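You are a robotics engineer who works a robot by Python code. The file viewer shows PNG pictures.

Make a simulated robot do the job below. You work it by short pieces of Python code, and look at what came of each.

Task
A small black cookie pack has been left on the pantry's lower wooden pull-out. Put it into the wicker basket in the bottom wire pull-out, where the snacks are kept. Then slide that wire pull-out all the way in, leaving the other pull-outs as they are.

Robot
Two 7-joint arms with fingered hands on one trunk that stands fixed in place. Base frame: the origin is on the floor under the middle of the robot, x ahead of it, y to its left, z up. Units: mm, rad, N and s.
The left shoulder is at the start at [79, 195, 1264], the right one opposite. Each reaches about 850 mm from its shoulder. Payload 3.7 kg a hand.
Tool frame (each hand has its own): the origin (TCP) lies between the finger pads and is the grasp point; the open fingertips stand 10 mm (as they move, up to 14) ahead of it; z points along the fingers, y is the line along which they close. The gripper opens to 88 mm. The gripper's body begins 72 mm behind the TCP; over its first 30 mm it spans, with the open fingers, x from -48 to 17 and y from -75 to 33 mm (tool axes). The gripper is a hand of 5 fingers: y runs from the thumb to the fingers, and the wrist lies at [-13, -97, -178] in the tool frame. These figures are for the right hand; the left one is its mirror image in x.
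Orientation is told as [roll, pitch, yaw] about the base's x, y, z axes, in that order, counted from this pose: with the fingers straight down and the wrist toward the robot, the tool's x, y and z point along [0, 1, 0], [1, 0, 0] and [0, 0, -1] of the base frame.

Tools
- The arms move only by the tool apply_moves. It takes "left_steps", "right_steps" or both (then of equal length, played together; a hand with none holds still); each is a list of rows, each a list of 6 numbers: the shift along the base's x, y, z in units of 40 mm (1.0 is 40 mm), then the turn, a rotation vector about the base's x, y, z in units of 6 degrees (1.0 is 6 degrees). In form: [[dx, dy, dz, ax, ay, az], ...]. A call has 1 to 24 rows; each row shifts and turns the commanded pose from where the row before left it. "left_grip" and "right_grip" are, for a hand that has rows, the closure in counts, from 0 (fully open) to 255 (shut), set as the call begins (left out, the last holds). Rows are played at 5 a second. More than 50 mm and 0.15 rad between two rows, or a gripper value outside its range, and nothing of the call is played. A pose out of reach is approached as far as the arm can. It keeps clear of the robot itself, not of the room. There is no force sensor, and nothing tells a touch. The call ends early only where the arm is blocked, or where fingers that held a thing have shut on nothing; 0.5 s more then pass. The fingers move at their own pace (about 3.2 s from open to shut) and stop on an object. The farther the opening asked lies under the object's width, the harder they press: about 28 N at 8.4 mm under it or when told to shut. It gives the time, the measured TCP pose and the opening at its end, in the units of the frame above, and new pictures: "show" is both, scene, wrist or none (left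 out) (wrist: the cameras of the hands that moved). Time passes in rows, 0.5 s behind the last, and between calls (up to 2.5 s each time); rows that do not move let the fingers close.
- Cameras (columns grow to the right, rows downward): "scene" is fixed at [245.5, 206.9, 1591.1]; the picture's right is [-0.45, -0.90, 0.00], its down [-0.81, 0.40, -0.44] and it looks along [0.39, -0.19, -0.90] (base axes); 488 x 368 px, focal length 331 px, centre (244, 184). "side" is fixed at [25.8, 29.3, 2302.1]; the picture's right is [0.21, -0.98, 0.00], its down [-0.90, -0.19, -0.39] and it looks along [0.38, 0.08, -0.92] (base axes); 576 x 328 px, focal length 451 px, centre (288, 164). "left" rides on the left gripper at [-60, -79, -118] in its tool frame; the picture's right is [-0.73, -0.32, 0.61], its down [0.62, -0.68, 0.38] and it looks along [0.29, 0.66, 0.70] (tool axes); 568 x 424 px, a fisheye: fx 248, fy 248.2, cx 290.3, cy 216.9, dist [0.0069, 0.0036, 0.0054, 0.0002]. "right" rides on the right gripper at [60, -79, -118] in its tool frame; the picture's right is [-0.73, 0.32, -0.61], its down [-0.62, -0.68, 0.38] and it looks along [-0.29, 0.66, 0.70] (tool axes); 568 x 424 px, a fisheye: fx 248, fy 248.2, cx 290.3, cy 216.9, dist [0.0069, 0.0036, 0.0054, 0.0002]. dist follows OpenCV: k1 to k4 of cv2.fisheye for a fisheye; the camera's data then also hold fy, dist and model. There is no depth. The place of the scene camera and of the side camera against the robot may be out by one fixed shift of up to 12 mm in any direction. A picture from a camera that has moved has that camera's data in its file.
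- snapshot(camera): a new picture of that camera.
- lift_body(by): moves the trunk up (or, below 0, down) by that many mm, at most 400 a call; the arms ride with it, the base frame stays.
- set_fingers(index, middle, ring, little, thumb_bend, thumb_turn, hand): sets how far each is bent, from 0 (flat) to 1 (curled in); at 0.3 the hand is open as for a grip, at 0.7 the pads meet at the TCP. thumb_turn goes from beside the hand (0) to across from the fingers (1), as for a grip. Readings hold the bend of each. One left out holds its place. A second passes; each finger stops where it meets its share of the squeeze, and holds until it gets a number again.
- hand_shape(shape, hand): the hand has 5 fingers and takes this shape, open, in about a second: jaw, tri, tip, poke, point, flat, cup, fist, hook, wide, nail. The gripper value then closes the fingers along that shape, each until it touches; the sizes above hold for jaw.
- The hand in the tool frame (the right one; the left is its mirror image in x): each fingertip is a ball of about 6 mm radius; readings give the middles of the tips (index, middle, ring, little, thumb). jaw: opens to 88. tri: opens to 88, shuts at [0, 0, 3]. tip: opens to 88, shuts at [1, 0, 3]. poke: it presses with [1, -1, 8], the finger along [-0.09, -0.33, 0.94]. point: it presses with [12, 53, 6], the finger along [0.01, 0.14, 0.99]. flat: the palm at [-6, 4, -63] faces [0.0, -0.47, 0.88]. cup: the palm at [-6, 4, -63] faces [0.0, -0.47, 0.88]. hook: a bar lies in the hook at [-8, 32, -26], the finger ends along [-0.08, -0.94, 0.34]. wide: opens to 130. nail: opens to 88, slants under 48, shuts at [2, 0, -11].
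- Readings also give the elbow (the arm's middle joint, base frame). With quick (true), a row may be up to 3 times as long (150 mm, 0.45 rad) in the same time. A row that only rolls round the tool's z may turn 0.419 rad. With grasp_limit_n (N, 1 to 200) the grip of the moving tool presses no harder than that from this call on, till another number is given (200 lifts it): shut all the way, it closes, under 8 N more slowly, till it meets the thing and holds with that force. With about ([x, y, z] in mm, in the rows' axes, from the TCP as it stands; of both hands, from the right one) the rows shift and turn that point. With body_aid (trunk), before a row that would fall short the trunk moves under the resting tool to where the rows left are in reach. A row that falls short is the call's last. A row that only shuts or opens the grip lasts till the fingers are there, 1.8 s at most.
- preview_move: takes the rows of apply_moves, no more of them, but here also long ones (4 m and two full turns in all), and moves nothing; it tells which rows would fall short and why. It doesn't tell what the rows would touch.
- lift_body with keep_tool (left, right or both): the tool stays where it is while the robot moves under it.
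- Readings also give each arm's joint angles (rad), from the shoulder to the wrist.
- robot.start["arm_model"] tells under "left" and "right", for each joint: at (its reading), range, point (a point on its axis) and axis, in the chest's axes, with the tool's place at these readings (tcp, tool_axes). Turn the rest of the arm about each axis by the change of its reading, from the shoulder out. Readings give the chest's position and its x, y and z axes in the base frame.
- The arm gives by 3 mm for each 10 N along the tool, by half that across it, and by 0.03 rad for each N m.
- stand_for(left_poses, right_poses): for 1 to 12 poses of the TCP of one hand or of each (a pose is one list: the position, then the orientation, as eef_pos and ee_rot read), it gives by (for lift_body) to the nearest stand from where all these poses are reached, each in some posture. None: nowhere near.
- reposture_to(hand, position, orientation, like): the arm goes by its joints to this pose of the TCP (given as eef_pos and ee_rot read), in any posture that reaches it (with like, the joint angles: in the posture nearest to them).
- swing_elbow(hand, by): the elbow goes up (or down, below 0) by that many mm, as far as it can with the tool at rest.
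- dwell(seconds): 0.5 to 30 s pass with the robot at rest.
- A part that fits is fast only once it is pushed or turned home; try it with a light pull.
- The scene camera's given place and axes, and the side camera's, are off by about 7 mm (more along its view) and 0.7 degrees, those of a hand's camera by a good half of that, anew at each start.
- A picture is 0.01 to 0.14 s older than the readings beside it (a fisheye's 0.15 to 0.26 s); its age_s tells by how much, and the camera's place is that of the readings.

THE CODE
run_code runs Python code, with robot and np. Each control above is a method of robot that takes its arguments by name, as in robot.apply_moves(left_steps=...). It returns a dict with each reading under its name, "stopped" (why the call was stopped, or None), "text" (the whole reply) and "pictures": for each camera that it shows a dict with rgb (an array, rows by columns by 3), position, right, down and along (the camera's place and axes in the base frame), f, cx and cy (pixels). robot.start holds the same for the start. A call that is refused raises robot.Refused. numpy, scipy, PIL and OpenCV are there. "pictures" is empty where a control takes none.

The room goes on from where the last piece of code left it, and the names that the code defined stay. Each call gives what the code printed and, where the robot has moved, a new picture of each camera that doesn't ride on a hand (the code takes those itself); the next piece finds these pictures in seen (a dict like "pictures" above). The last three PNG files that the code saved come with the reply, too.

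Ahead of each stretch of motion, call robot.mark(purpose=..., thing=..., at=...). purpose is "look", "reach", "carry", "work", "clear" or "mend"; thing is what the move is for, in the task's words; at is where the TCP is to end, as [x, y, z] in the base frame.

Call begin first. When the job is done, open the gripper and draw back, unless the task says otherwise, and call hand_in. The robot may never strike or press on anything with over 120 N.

Request:
begin()

```text
The code runs in /workdir/runs/start0.
clock: 0.0
left_eef_pos: [502.1, 324.8, 1080.7]
left_ee_rot: [0.0, -0.001, 0.0]
left_finger_gap: 87.7
left_shape: jaw
left_bend: [0.3, 0.3, 0.3, 0.3, 0.3, 0.97]
left_fingertips: [[-5.7, 49.6, 2.1], [8.5, 50.3, 3.2], [23.4, 49.9, 0.2], [36.5, 47.4, -15.4], [-0.5, -49.1, 1.4]]
left_joint angles: [0.497, 0.559, 0.166, 2.157, 0.618, -1.904, 0.188]
left_elbow: [215.2, 376.3, 1020.3]
right_eef_pos: [420.1, -94.4, 1001.2]
right_ee_rot: [0.0, 0.0, 0.0]
right_finger_gap: 87.8
right_shape: jaw
right_bend: [0.3, 0.3, 0.3, 0.3, 0.3, 0.97]
right_fingertips: [[4.4, 48.2, 2.7], [-9.0, 50.3, 2.7], [-23.0, 50.1, 0.5], [-36.1, 48.1, -15.7], [0.4, -48.9, 0.7]]
right_joint angles: [0.323, 0.222, -0.487, 2.449, -0.016, -1.979, 0.525]
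right_elbow: [179.6, -252.1, 950.5]
trunk travel left (down, up): [-282.0, 133.0]
chest position: [58.8, 0.6, 1265.4]
chest axes: [[0.9953, 0.0, -0.0965], [0.0, 1.0, 0.0], [0.0965, 0.0, 0.9953]]
at 0 s; pictures: scene, side
```

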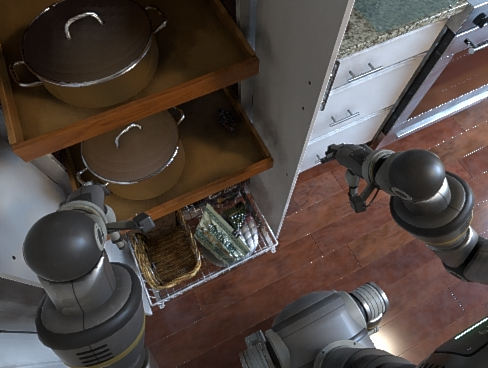

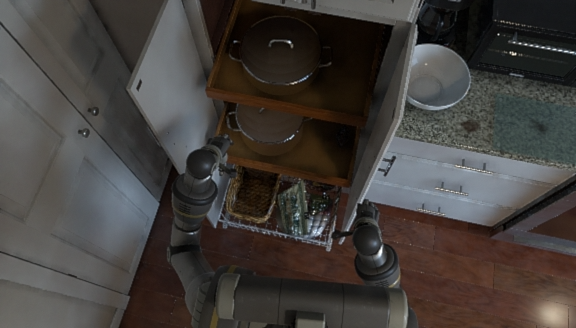

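```python
from PIL import Image
import cv2
print(robot.start.keys())
print(robot.start['arm_model'])
P0={}
for c in ['scene','side','left','right']:
    r=robot.snapshot(camera=c)
    P0[c]=r['pictures'][c]
    print(c,{k:v for k,v in P0[c].items() if k!='rgb'})
def up(p,name,box=None,s=3,g=1.0):
    a=p['rgb']
    if box: a=a[box[1]:box[3],box[0]:box[2]]
    a=(255*(a/255.)**g).astype(np.uint8)
    Image.fromarray(a).resize((int(a.shape[1]*s),int(a.shape[0]*s)),Image.BICUBIC).save(name)
up(P0['scene'],'a.png',s=3,g=0.65)
up(P0['side'],'b.png',box=(150,0,450,280),s=4,g=0.65)
up(P0['left'],'c.png',s=2,g=0.7)
up(P0['right'],'d.png',s=2,g=0.7)
```

```text
dict_keys(['stopped', 'text', 'clock', 'left_eef_pos', 'left_ee_rot', 'left_finger_gap', 'left_shape', 'left_bend', 'left_fingertips', 'left_joint angles', 'left_elbow', 'right_eef_pos', 'right_ee_rot', 'right_finger_gap', 'right_shape', 'right_bend', 'right_fingertips', 'right_joint angles', 'right_elbow', 'trunk travel left (down, up)', 'chest position', 'chest axes', 'pictures', 'arm_model'])
{'left': {'at': [0.49812, 0.55833, 0.16616, 2.1581, 0.6175, -1.90503, 0.18815], 'range': [[-1.15192, 2.96706], [-0.40143, 2.56563], [-2.56563, 2.56563], [0.03491, 2.51327], [-2.86234, 2.86234], [-2.00713, 2.00713], [-3.00197, 3.00197]], 'point': [[20.0, 125.0, 0.0], [20.0, 195.0, 0.0], [60.5, 247.9, -74.4], [179.6, 375.5, -231.5], [248.8, 373.7, -155.6], [345.3, 336.8, 26.0], [382.5, 336.8, -14.6]], 'axis': [[0.0, -1.0, 0.0], [0.8785, 0.0, 0.4777], [-0.4052, -0.5298, 0.7451], [0.3949, -0.8365, -0.38], [-0.462, 0.1768, -0.8691], [-0.1379, -0.9823, -0.1265], [-0.6761, 0.0, 0.7368]], 'slides': [False, False, False, False, False, False, False], 'tcp': [458.9, 324.2, -141.7], 'tool_axes': [[0.0001, 1.0, 0.0], [0.9953, -0.0001, 0.0965],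 [0.0965, 0.0, -0.9953]]}, 'right': {'at': [0.32254, 0.22096, -0.48712, 2.44957, -0.01518, -1.97851, 0.525], 'range': [[-1.15192, 2.96706], [-0.40143, 2.56563], [-2.56563, 2.56563], [0.03491, 2.51327], [-2.86234, 2.86234], [-2.00713, 2.00713], [-3.00197, 3.00197]], 'point': [[20.0, -125.0, 0.0], [20.0, -195.0, 0.0], [50.9, -216.9, -92.4], [149.0, -254.3, -302.5], [206.3, -202.7, -234.5], [272.6, -106.5, -61.3], [309.8, -106.5, -101.8]], 'axis': [[0.0, -1.0, 0.0], [-0.9484, 0.0, -0.317], [0.3092, -0.2192, -0.9254], [0.3825, -0.8622, 0.3321], [0.3175, 0.4602, 0.8291], [0.3693, -0.8653, 0.3389], [0.6759, -0.0001, -0.737]], 'slides': [False, False, False, False, False, False, False], 'tcp': [386.2, -94.0, -228.9], 'tool_axes': [[0.0001, 1.0, -0.0001], [0.9954, 0.0, 0.0963], [0.0963, -0.0001, -0.9954]]}}
scene {'position': array([ 245.5,  206.9, 1591.1]), 'right': array([-0.4457, -0.8952,  0.    ]), 'down': array([-0.8059,  0.4012, -0.4354]), 'along': array([ 0.3897, -0.1941, -0.9002]), 'f': 330.8, 'cx': 244.0, 'cy': 184.0, 'age_s': 0.069}
side {'position': array([  25.8,   29.3, 2302.1]), 'right': array([ 0.2109, -0.9775,  0.    ]), 'down': array([-0.899 , -0.1939, -0.3926]), 'along': array([ 0.3838,  0.0828, -0.9197]), 'f': 450.6, 'cx': 288.0, 'cy': 164.0, 'age_s': 0.067}
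left {'position': array([ 422.2,  264.6, 1200. ]), 'right': array([-0.3231, -0.7257, -0.6074]), 'down': array([-0.6816,  0.6237, -0.3827]), 'along': array([ 0.6566,  0.2904, -0.6962]), 'f': 248.0, 'cx': 290.3, 'cy': 216.9, 'fy': 248.2, 'dist': array([0.0069, 0.0036, 0.0054, 0.0002]), 'model': 'fisheye', 'age_s': 0.157}
right {'position': array([ 341.3,  -36.5, 1119.2]), 'right': array([ 0.325 , -0.7248,  0.6075]), 'down': array([-0.6811, -0.625 , -0.3813]), 'along': array([ 0.6561, -0.2898, -0.6967]), 'f': 248.0, 'cx': 290.3, 'cy': 216.9, 'fy': 248.2, 'dist': array([0.0069, 0.0036, 0.0054, 0.0002]), 'model': 'fisheye', 'age_s': 0.2}
at 0 s; pictures: b.png, c.png, d.png
```

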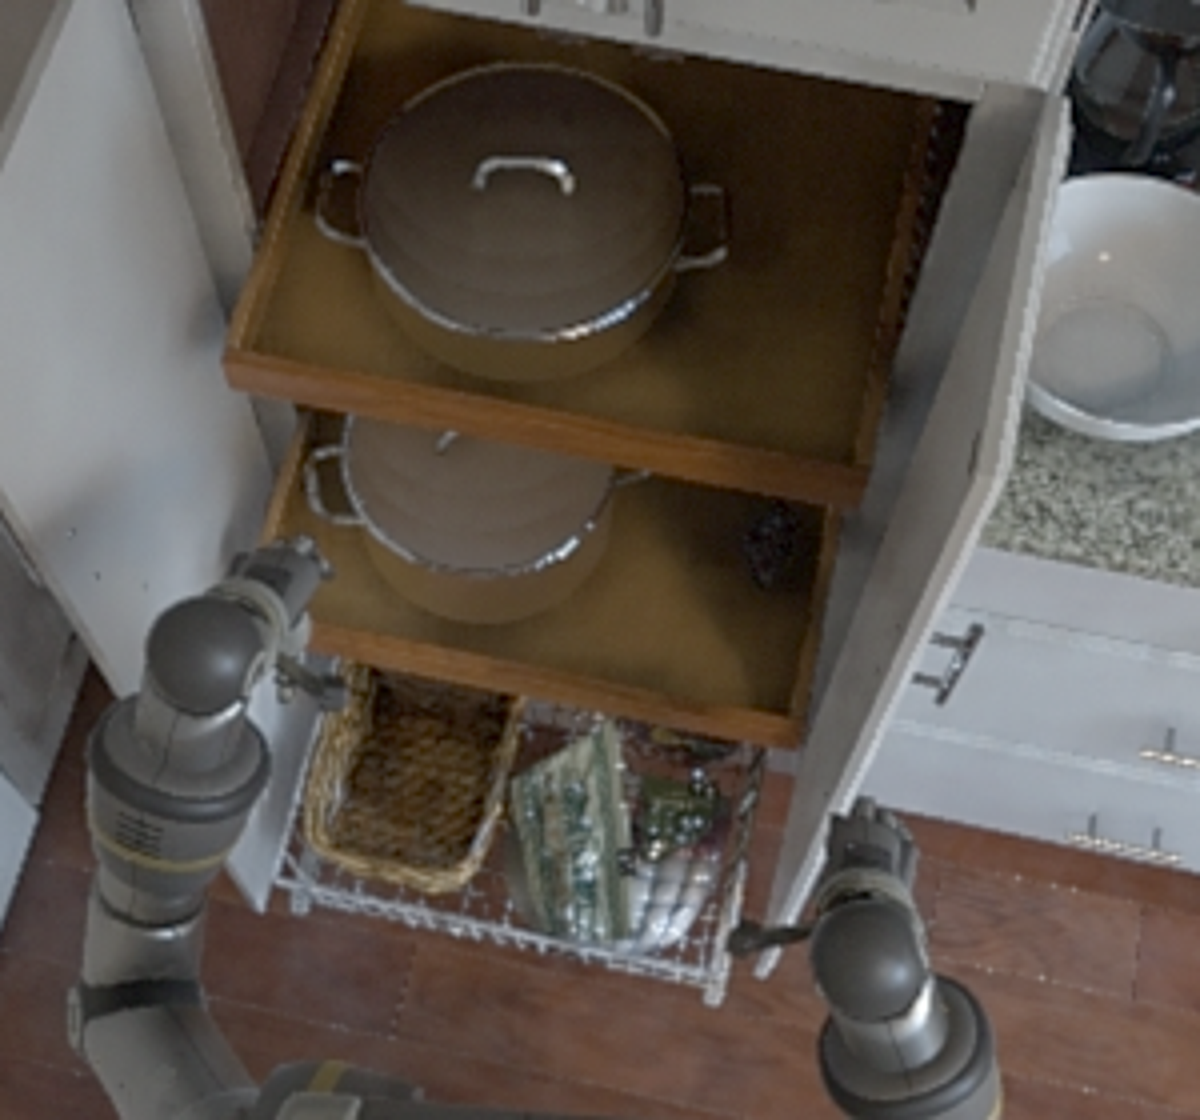

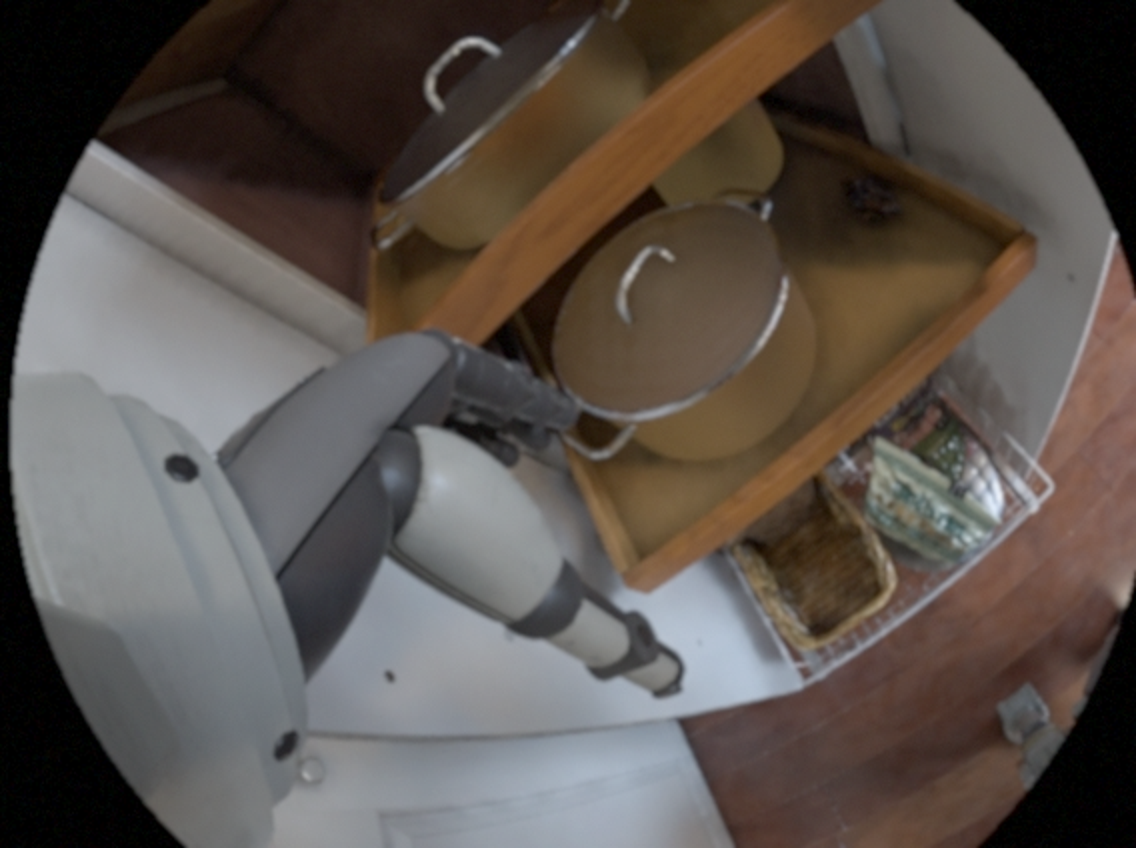

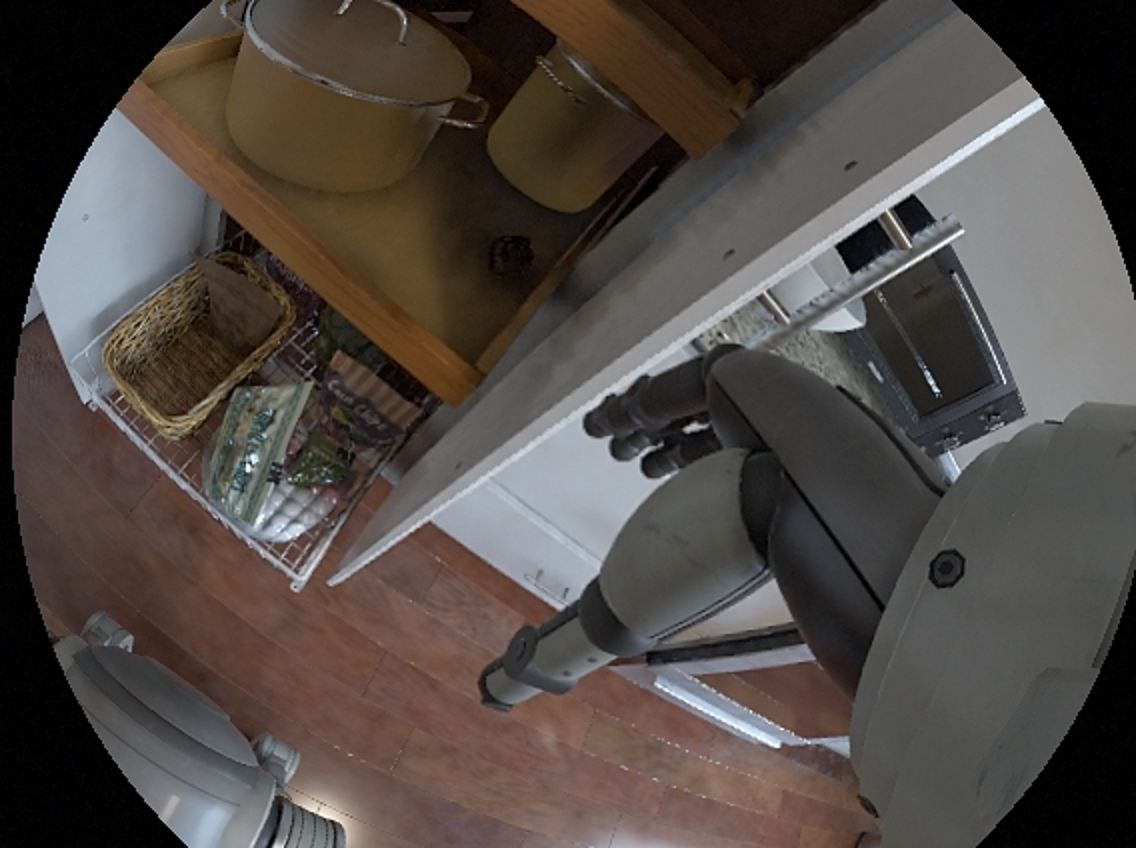

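View /workdir/runs/start0/a.png

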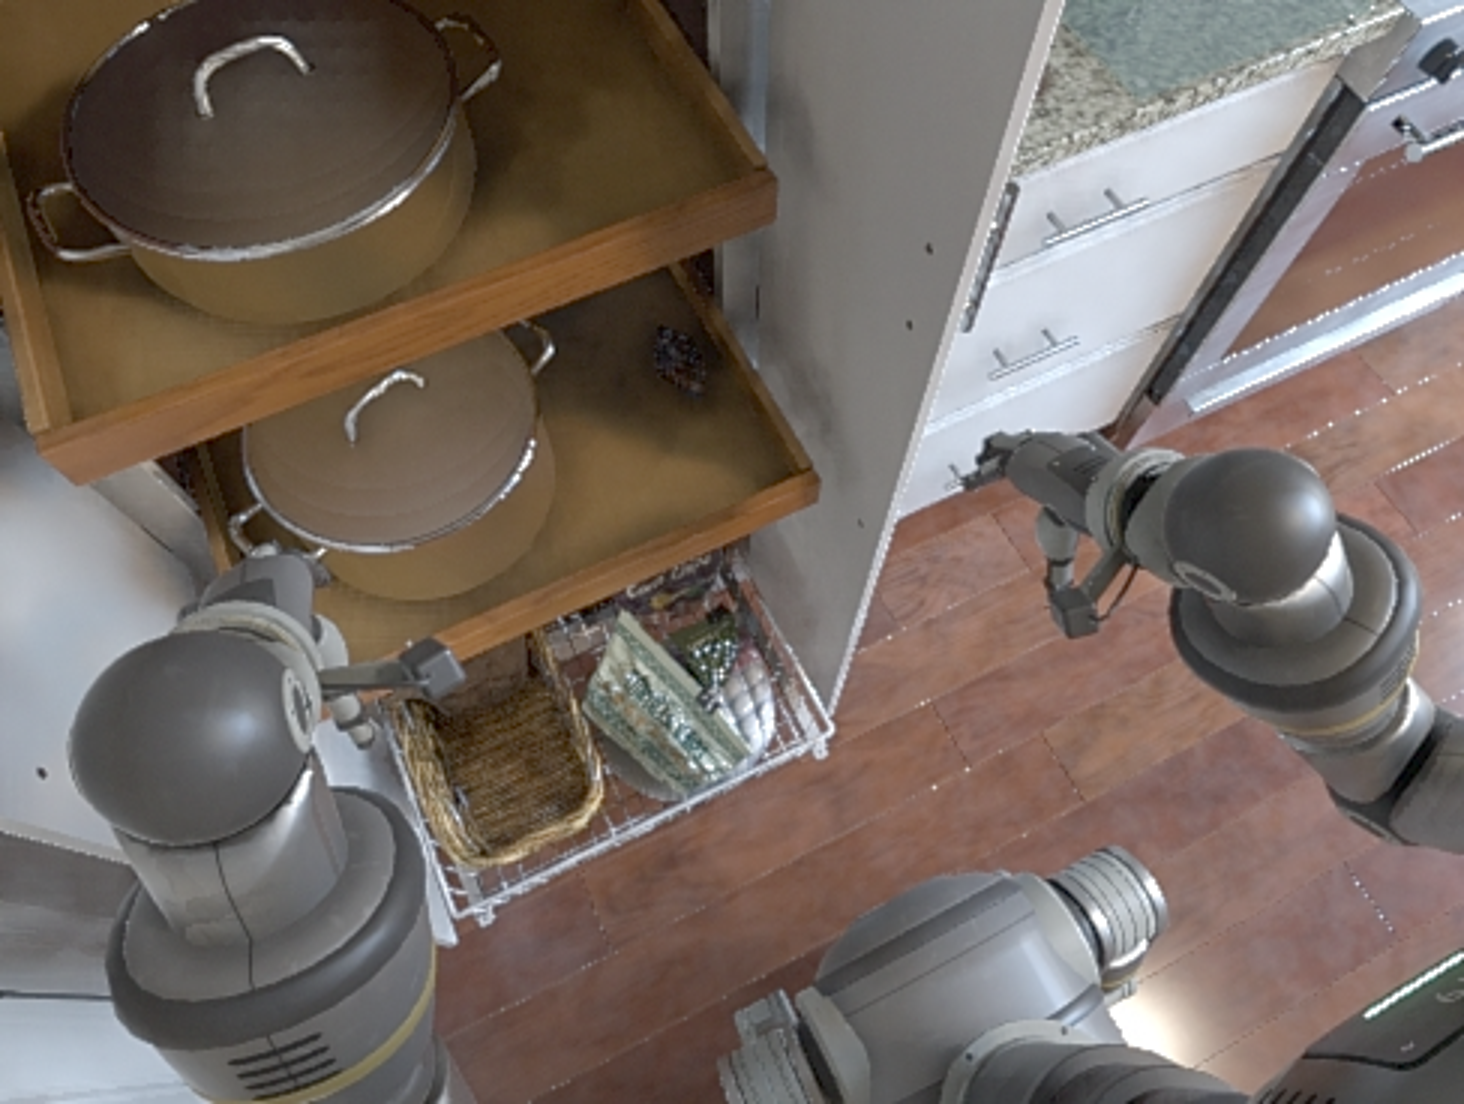

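```python
from scipy.spatial.transform import Rotation as Rot
from scipy.optimize import least_squares
np.set_printoptions(precision=2,suppress=True,linewidth=160)
def ray(p,u,v):
    # u,v continuous coords w/ pixel corner origin
    if p.get('model')=='fisheye':
        x=(u-0.5-p['cx'])/p['f']; y=(v-0.5-p['cy'])/p['fy']
        td=np.hypot(x,y); t=td; k=p['dist']
        for _ in range(20):
            t=td/(1+k[0]*t**2+k[1]*t**4+k[2]*t**6+k[3]*t**8)
        d=np.array([np.sin(t)*x/td,np.sin(t)*y/td,np.cos(t)])
    else:
        d=np.array([(u-p['cx'])/p['f'],(v-p['cy'])/p['f'],1.])
    w=d[0]*p['right']+d[1]*p['down']+d[2]*p['along']
    return np.array(p['position'],float),w/np.linalg.norm(w)
def proj(p,X):
    X=np.asarray(X,float)-p['position']
    x=X@p['right'];y=X@p['down'];z=X@p['along']
    if p.get('model')=='fisheye':
        r=np.hypot(x,y);t=np.arctan2(r,z);k=p['dist']
        td=t*(1+k[0]*t**2+k[1]*t**4+k[2]*t**6+k[3]*t**8)
        return np.stack([p['cx']+0.5+p['f']*td*x/r,p['cy']+0.5+p['fy']*td*y/r],-1)
    return np.stack([p['cx']+p['f']*x/z,p['cy']+p['f']*y/z],-1)
def tri(obs):
    A=np.zeros((3,3));b=np.zeros(3)
    for p,u,v in obs:
        o,d=ray(p,u,v);M=np.eye(3)-np.outer(d,d);A+=M;b+=M@o
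    X=np.linalg.solve(A,b)
    return X,[np.round(proj(p,X)-[u,v],1) for p,u,v in obs]
def onz(p,u,v,z):
    o,d=ray(p,u,v);return o+d*(z-o[2])/d[2]
S=lambda u,v:(P0['scene'],u/3,v/3)
D=lambda u,v:(P0['side'],150+u/4,v/4)
L=lambda u,v:(P0['left'],u/2,v/2)
R_=lambda u,v:(P0['right'],u/2,v/2)
F={
'cookie':[S(680,358),D(771,545),L(871,198),R_(511,256)],
'low FR top':[S(818,476),D(806,722),L(1035,238),R_(484,377)],
'low FR bot':[S(816,500),D(802,748),L(1031,268),R_(455,405)],
'low FL top':[L(630,572),R_(138,80)],
'up FR top':[S(776,176),D(868,472)],
'up FR bot':[S(775,220),D(862,505),R_(697,158)],
'up FL top':[S(38,445),D(224,355)],
'up FL bot':[S(78,484),D(230,386)],
'wire FR':[S(832,728),D(725,980),L(1053,487),R_(299,578)],
'wire FL':[S(455,915),D(275,880),L(806,682),R_(74,360)],
'door R bot':[S(830,722),D(762,975),R_(331,584)],
'lid handle low':[S(380,385),L(635,268)],
'lid handle up':[S(245,45),D(522,163),L(450,55)],
'basket FR':[S(590,822),D(452,885),L(890,595),R_(176,433)],
'basket FL':[S(468,862),D(312,845),L(808,645),R_(108,355)],
'door hole1':[S(929,248),R_(851,166)],
'door hole2':[S(910,325),R_(729,254)],
'door hole3':[S(861,523),R_(459,465),L(1072,277)],
}
for k,o in F.items():
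    X,e=tri(o);print(k,X,e)
up(P0['scene'],'a.png',box=(200,90,260,150),s=14,g=0.5)
up(P0['right'],'b.png',box=(225,100,285,160),s=14,g=0.5)
up(P0['left'],'c.png',box=(405,70,465,130),s=14,g=0.5)
```

```text
cookie [811.82 -12.97 776.16] [array([-1.1,  1.7]), array([0.1, 1.4]), array([-1.9, -0.2]), array([3.6, 0.1])]
low FR top [624.8  -69.54 796.81] [array([-0.4, -0.2]), array([-1. ,  3.6]), array([-4.3, -3. ]), array([2.5, 0.1])]
low FR bot [623.38 -71.22 746.23] [array([-0.3,  0.7]), array([-1.3,  2.4]), array([-2.5, -1.2]), array([ 4.7, -0.2])]
low FL top [639.68 461.87 766.52] [array([-0.2, -0.9]), array([-0.8,  0.3])]
up FR top [ 745.69  -71.94 1054.94] [array([-2.6, -1.9]), array([0.9, 2.1])]
up FR bot [ 736.27  -69.18 1020.25] [array([-1.9, -1.7]), array([-0.7,  1.4]), array([1.8, 1.9])]
up FL top [ 765.2   464.84 1028.27] [array([-0.8,  0.4]), array([ 0.5, -0. ])]
up FL bot [765.93 468.34 977.52] [array([-0.8,  0.4]), array([0.5, 0. ])]
wire FR [482.93 -52.01 393.64] [array([0.8, 2.6]), array([-2.1,  1.9]), array([ 0.3, -2.6]), array([ 3.6, -3.4])]
wire FL [486.08 436.43 396.1 ] [array([0.4, 2.1]), array([0.2, 2.7]), array([-0.7, -2.8]), array([ 0.9, -3.4])]
door R bot [ 546.76 -107.15  178.83] [array([ 0.8, -0.5]), array([-1.3,  2.7]), array([ 1.8, -3. ])]
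lid handle low [800.28 256.31 921.37] [array([-1.8,  0.2]), array([ 2., -1.])]
lid handle up [ 901.97  238.36 1160.3 ] [array([-4.1, -1.6]), array([1.2, 1.3]), array([ 1.1, -0. ])]
basket FR [538.21 257.81 314.21] [array([ 0.9, -0.2]), array([-0.4,  3.5]), array([-1.5, -2.8]), array([-0.2, -2.6])]
basket FL [536.14 407.81 384.32] [array([-0.2,  2.6]), array([0.6, 2.7]), array([-0.7, -2.3]), array([ 1.6, -3.6])]
door hole1 [ 586.83 -101.86 1113.61] [array([ 0.3, -0.1]), array([-0.6, -0.4])]
door hole2 [ 589.04 -103.33 1034.39] [array([-0.,  0.]), array([0.2, 0.1])]
door hole3 [ 582.28 -103.    733.78] [array([0.7, 1.9]), array([ 2.6, -1.8]), array([-0.7,  0.3])]
at 0 s; pictures: a.png, b.png, c.png
```

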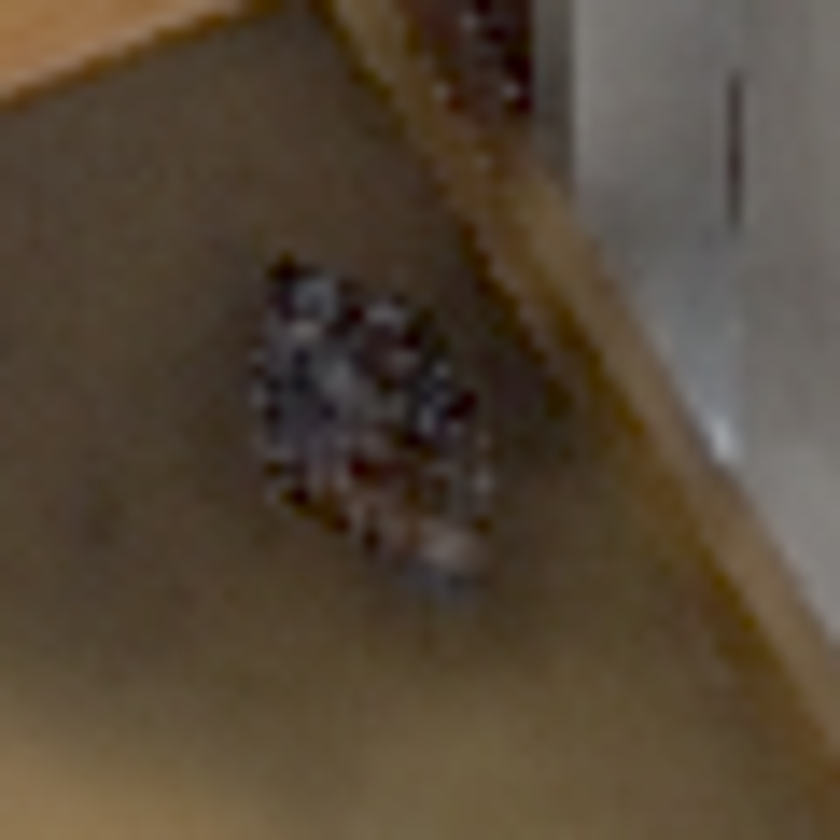

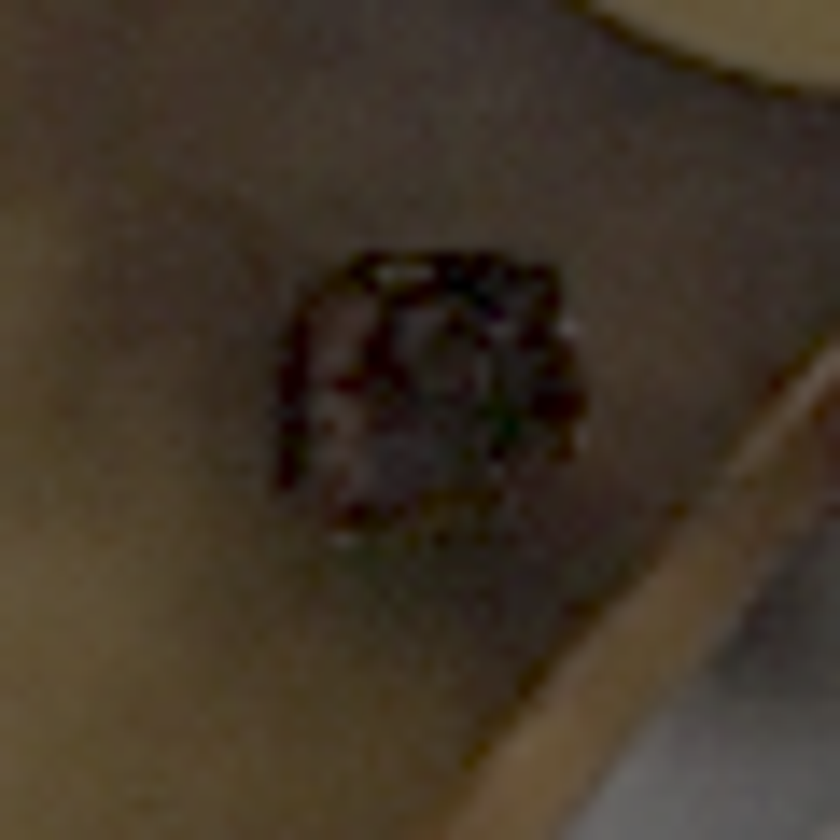

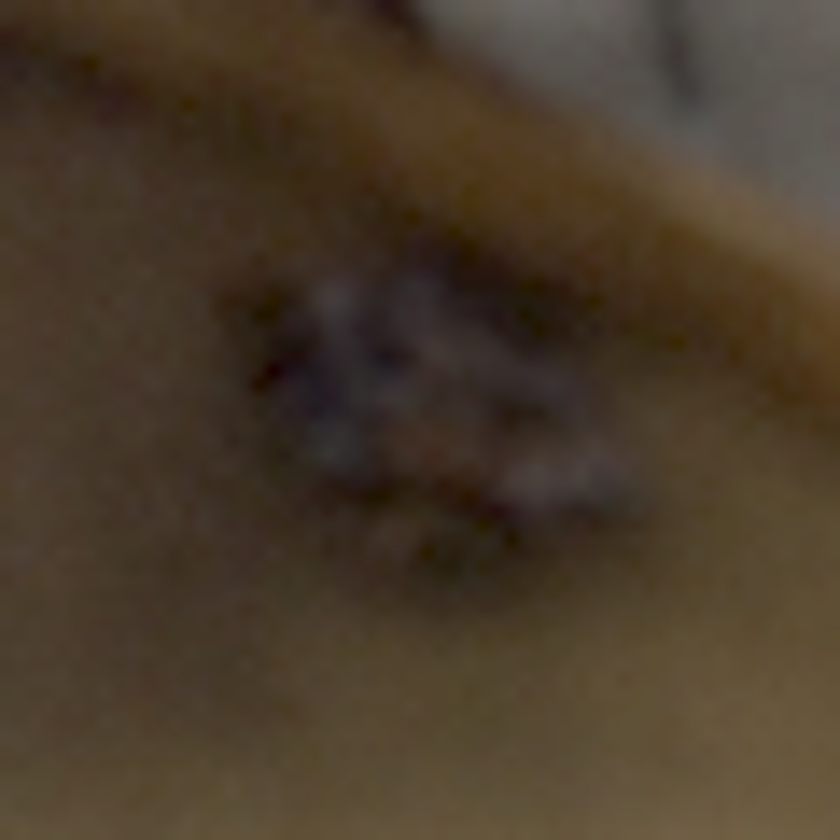

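```python
up(P0['right'],'a.png',box=(20,90,240,310),s=6,g=0.6)
up(P0['left'],'b.png',box=(340,160,550,370),s=6,g=0.6)
up(P0['scene'],'c.png',box=(115,160,295,330),s=7,g=0.6)
for nm,pose in [('cookie',[812,-13,775,0,0,0]),('cookie yaw',[812,-13,775,0,0,-0.5]),('cookie yaw',[812,-13,775,0,0,-1.0]),('basket',[600,335,350,0,0,0]),('push0',[470,200,380,0,0,0]),('push1',[860,200,380,0,-0.3,0]),('push1',[860,200,380,0,-0.6,0]),('push1',[820,200,380,0,0,0])]:
    r=robot.stand_for(left_poses=[pose]);print(nm,pose,r['text'])
print(r)
```

```text
cookie [812, -13, 775, 0, 0, 0] by: -200.0
cookie yaw [812, -13, 775, 0, 0, -0.5] by: -200.0
cookie yaw [812, -13, 775, 0, 0, -1.0] by: -200.0
basket [600, 335, 350, 0, 0, 0] by: -200.0
push0 [470, 200, 380, 0, 0, 0] by: None
push1 [860, 200, 380, 0, -0.3, 0] by: None
push1 [860, 200, 380, 0, -0.6, 0] by: None
push1 [820, 200, 380, 0, 0, 0] by: None
{'stopped': None, 'text': 'by: None', 'by': None, 'pictures': {}}
at 0 s; pictures: scene, side, a.png, b.png, c.png
```

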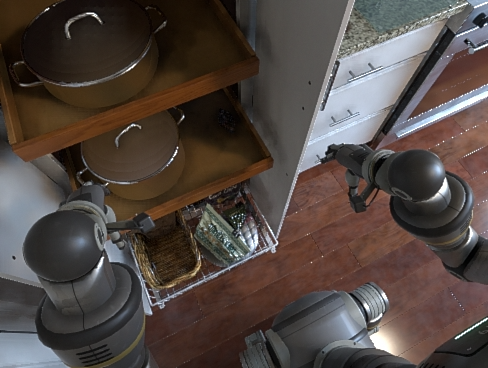

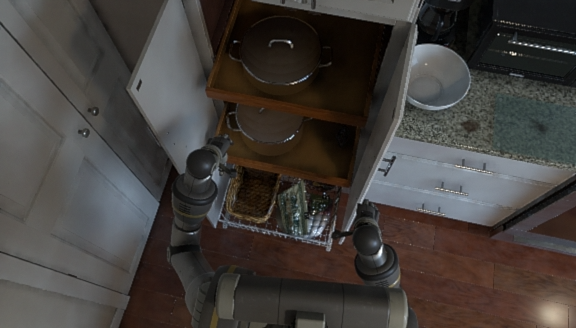

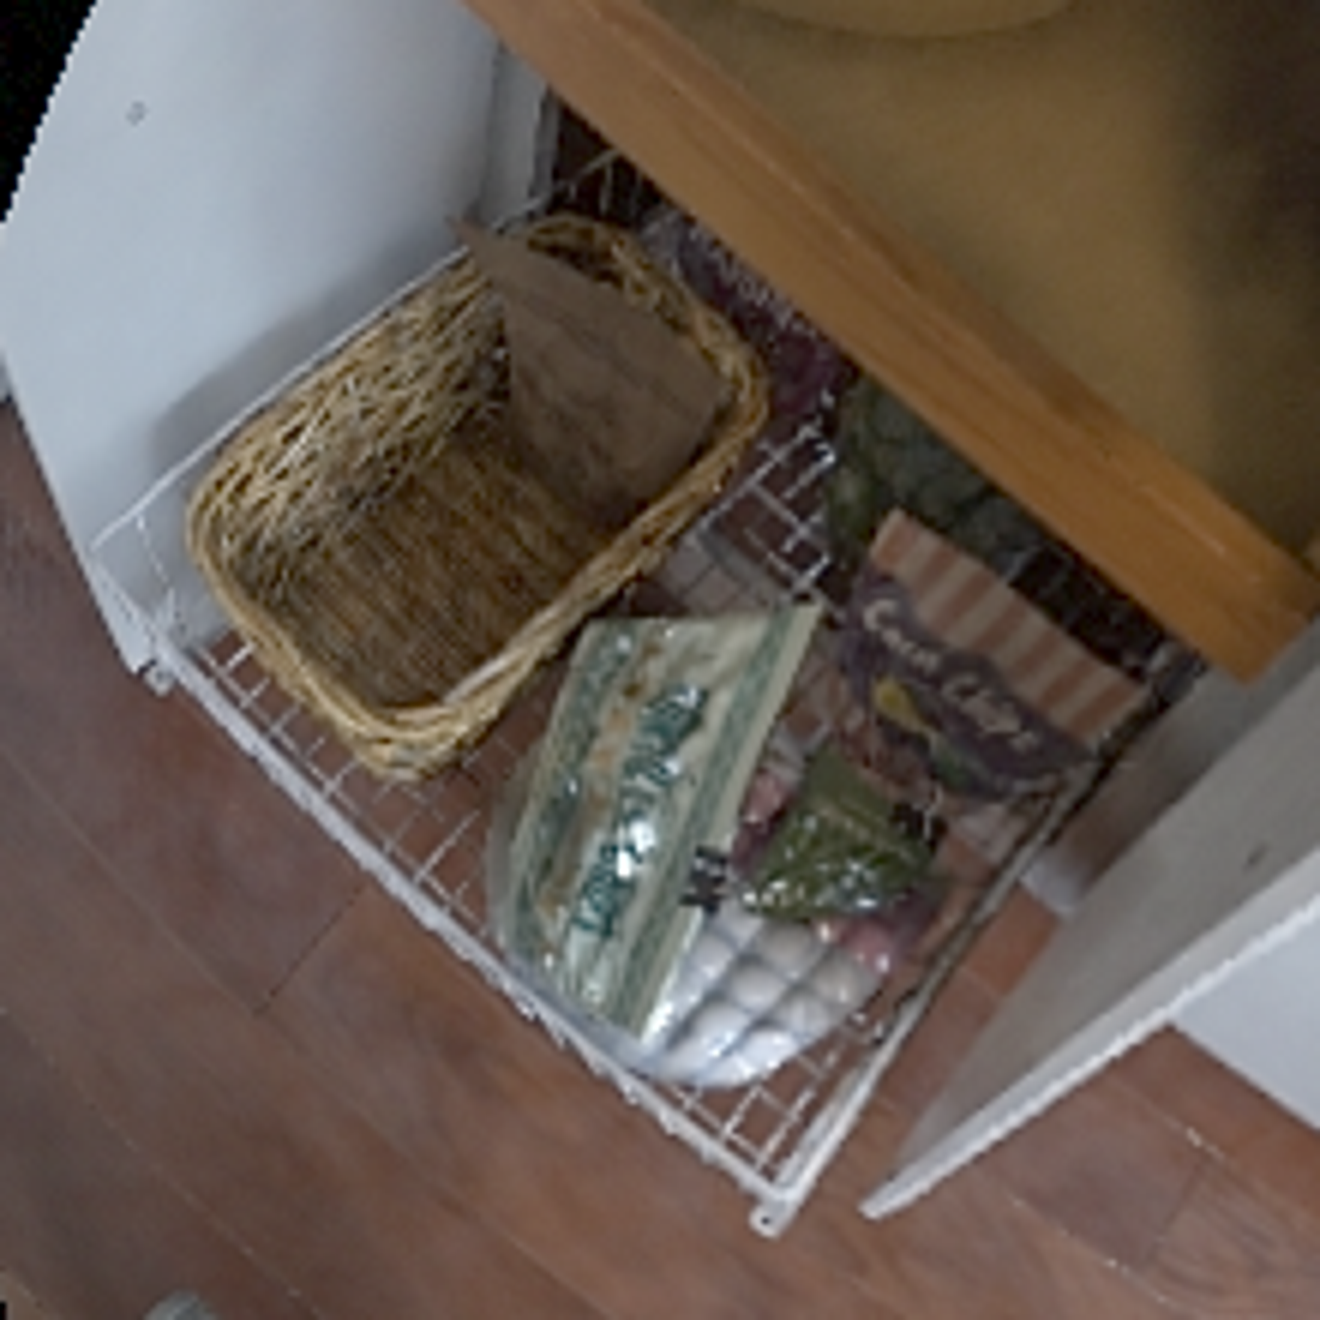

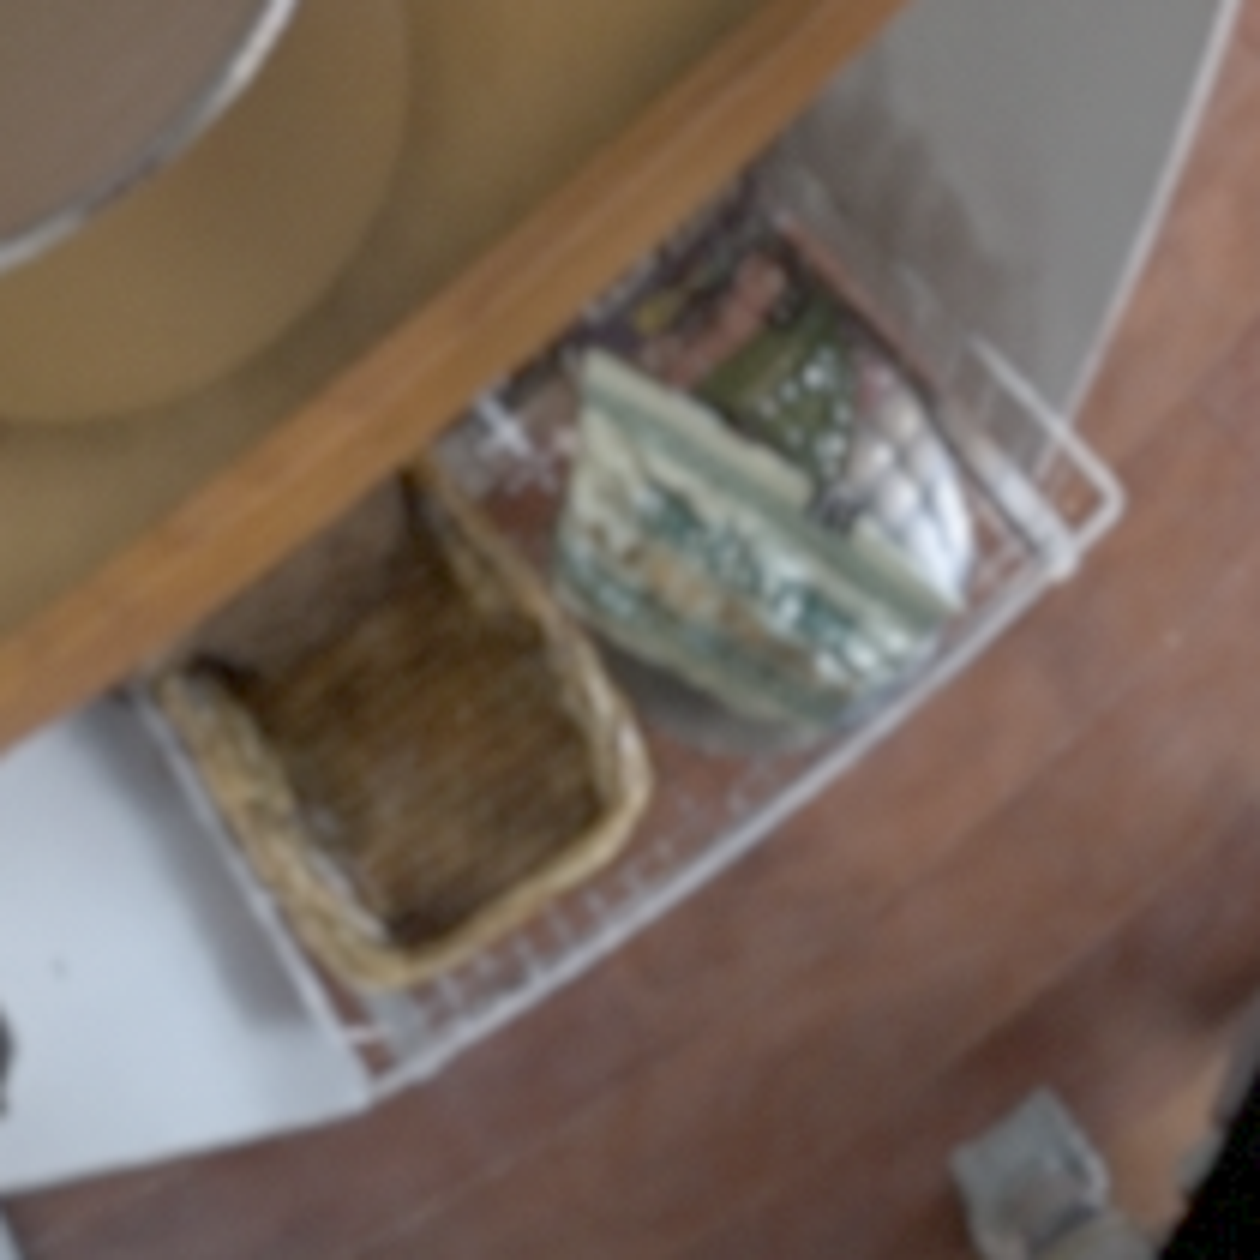

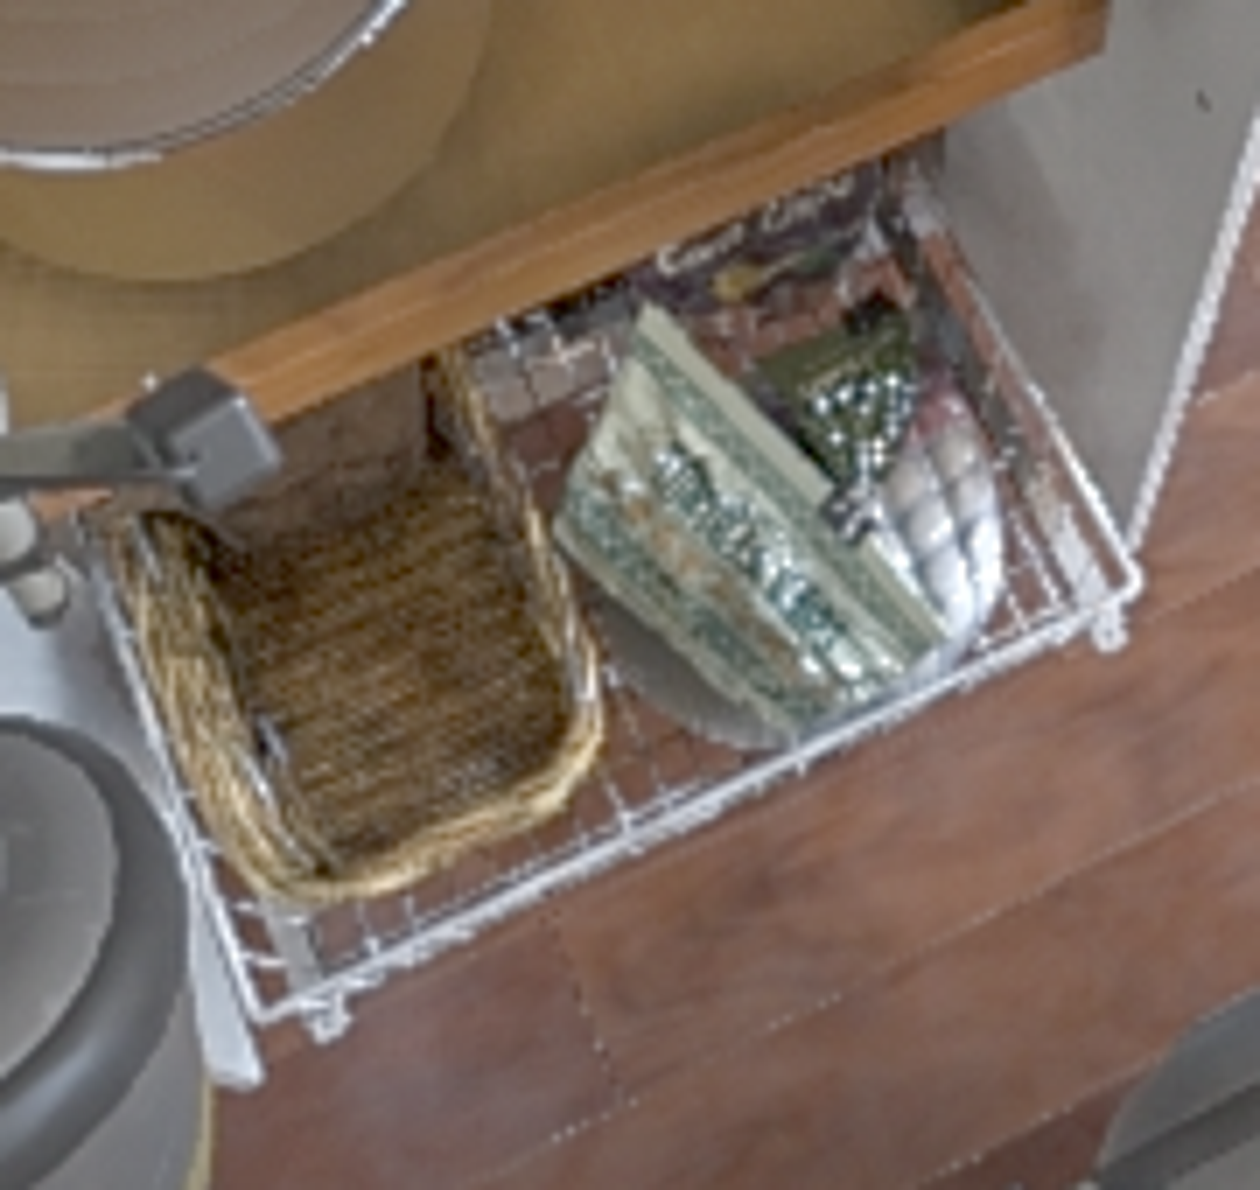

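```python
import time
t=time.time()
for z in [250,350,450,600,800,1000]:
    out=[]
    for x in [400,500,600,700,800,900,1000]:
        r=robot.stand_for(left_poses=[[x,250,z,0,0,0]]);out.append(r['by'])
    print(z,out,time.time()-t)
```

```text
250 [None, None, None, None, None, None, None] 0.4423365592956543
350 [None, -200.0, -200.0, None, None, None, None] 0.8694312572479248
450 [-200.0, -200.0, -200.0, -200.0, None, None, None] 1.3057336807250977
600 [-100.0, -100.0, -200.0, -200.0, -200.0, None, None] 1.7229177951812744
800 [0.0, 0.0, 0.0, -100.0, -200.0, -200.0, None] 2.1626086235046387
1000 [100.0, 0.0, 0.0, -100.0, -200.0, -200.0, None] 2.623300790786743
at 0 s; pictures: scene, side
```

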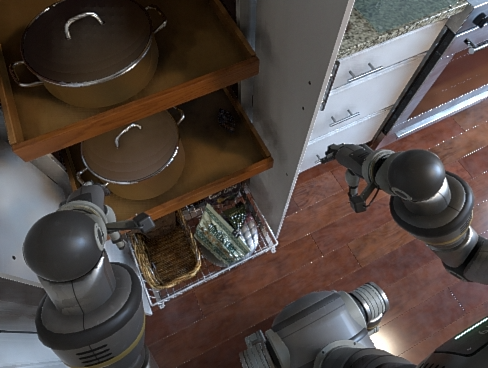

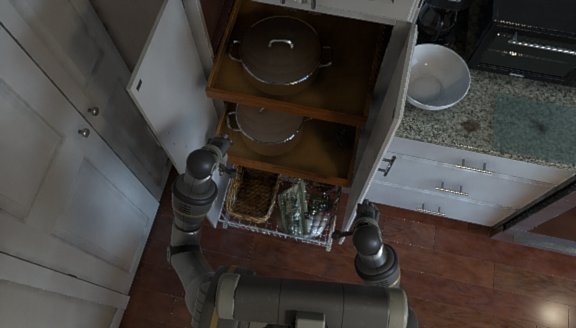

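```python
AM=robot.start['arm_model']
R0=np.array([[0,1,0],[1,0,0],[0,0,-1.]]).T
def rpy2R(r): return Rot.from_euler('xyz',r).as_matrix()@R0
def R2rpy(R): return Rot.from_matrix(R@R0.T).as_euler('xyz')
def rod(a,t):
    K=np.array([[0,-a[2],a[1]],[a[2],0,-a[0]],[-a[1],a[0],0]]);return np.eye(3)+np.sin(t)*K+(1-np.cos(t))*K@K
def fk(h,q,cp=np.zeros(3),cR=np.eye(3)):
    m=AM[h];R=cR.copy();t=np.array(cp,float);pts=[];ax=[]
    for i in range(7):
        a=np.array(m['axis'][i]);a=a/np.linalg.norm(a);p=np.array(m['point'][i])
        pts.append(R@p+t);ax.append(R@a)
        Ri=rod(a,q[i]-m['at'][i]);t=t+R@(p-Ri@p);R=R@Ri
    return R@np.array(m['tcp'])+t,R@np.array(m['tool_axes']).T,np.array(pts),np.array(ax)
def chest(r): return np.array(r['chest position']),np.array(r['chest axes']).T
s=robot.start
for h in ['left','right']:
    p,R,pts,ax=fk(h,s[h+'_joint angles'],*chest(s));print(p,R2rpy(R));print(pts); print('wrist in tool',R.T@(pts[5]-p), R.T@ax[6])
    print(np.linalg.norm(pts[3]-pts[1]),np.linalg.norm(pts[5]-pts[3]))
    for e in [0.035,0.2,0.3,0.4,0.5]:
        q=np.array(s[h+'_joint angles']);q[3]=e;pp=fk(h,q)[2];print(e,np.linalg.norm(pp[5]-pp[1]))
WL=np.array([12.6,-97,-178.])
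def by_for_wrist(w,pitch):
    R=rpy2R([0,pitch,0]);p=np.array(w)-R@WL
    return robot.stand_for(left_poses=[list(map(float,p))+[0,float(pitch),0]])['by']
res={}
for ang in [10,-10,-30,-50,-65]:
    a=np.radians(ang);d=np.array([np.cos(a),0,np.sin(a)]);c=np.array([79,195,1264.])
    pitch=-np.radians(53+ang)
    for lev in [0,-100,-200]:
        lo,hi=500,1200
        for _ in range(8):
            mid=(lo+hi)/2;b=by_for_wrist(c+d*mid,pitch)
            if b is not None and b>=lev: lo=mid
            else: hi=mid
        res[ang,lev]=c+d*lo;print(ang,lev,lo,c+d*lo,by_for_wrist(c+d*lo,pitch),by_for_wrist(c+d*hi,pitch))
```

```text
[ 501.87  325.01 1079.51] [-0.  0. -0.]
[[  78.71  125.6  1263.47]
 [  78.71  195.6  1263.47]
 [ 111.73  248.56 1185.51]
 [ 214.9   376.28 1017.61]
 [ 291.24  374.51 1086.32]
 [ 405.2   337.63 1257.5 ]
 [ 438.25  337.63 1213.46]]
wrist in tool [  12.59  -96.88 -177.86] [-0.  -0.6 -0.8]
334.12493642779435 308.6329126920167
0.035 640.9133587672586
0.2 642.762842747434
0.3 641.7587150421806
0.4 639.1530649347658
0.5 634.9524364395701
[ 421.31  -93.98 1000.21] [-0.  0. -0.]
[[  78.71 -124.4  1263.47]
 [  78.71 -194.4  1263.47]
 [ 100.58 -216.4  1168.55]
 [ 178.04 -254.04  950.05]
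 [ 241.66 -202.4  1012.14]
 [ 324.41 -106.04 1178.01]
 [ 357.53 -106.16 1134.11]]
wrist in tool [ -12.53  -96.93 -177.76] [0.  0.6 0.8]
334.15062755140906 308.69794967517663
0.035 641.0076181779648
0.2 642.8539989220303
0.3 641.8476776624043
0.4 639.2396044751184
0.5 635.0363293677062
10 0 519.140625 [ 590.25  195.   1354.15] 0.0 -100.0
10 -100 560.15625 [ 630.65  195.   1361.27] -100.0 -200.0
10 -200 680.46875 [ 749.13  195.   1382.16] -200.0 None
-10 0 519.140625 [ 590.25  195.   1173.85] 0.0 -100.0
-10 -100 601.171875 [ 671.04  195.   1159.61] -100.0 -200.0
-10 -200 773.4375 [ 840.69  195.   1129.69] -200.0 None
-30 0 516.40625 [ 526.22  195.   1005.8 ] 0.0 -100.0
-30 -100 631.25 [625.68 195.   948.38] -100.0 -200.0
-30 -200 841.796875 [808.02 195.   843.1 ] -200.0 None
-50 0 516.40625 [410.94 195.   868.41] 0.0 -100.0
-50 -100 644.921875 [493.55 195.   769.96] -100.0 -200.0
-50 -200 871.875 [639.43 195.   596.11] -200.0 None
-65 0 516.40625 [297.24 195.   795.98] 0.0 -100.0
-65 -100 642.1875 [350.4  195.   681.98] -100.0 -200.0
-65 -200 866.40625 [445.16 195.   478.77] -200.0 None
at 0 s; pictures: scene, side
```

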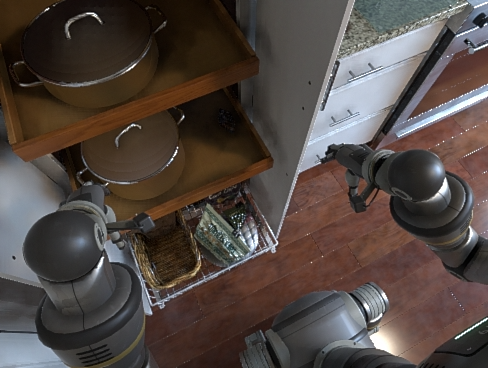

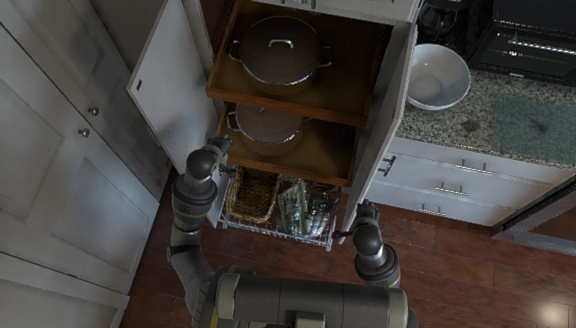

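```python
up(P0['right'],'a.png',box=(190,0,400,210),s=6,g=0.55)
up(P0['left'],'b.png',box=(340,0,550,180),s=6,g=0.55)
up(P0['scene'],'c.png',box=(150,20,300,180),s=8,g=0.55)
```

```text
at 0 s; pictures: a.png, b.png, c.png
```

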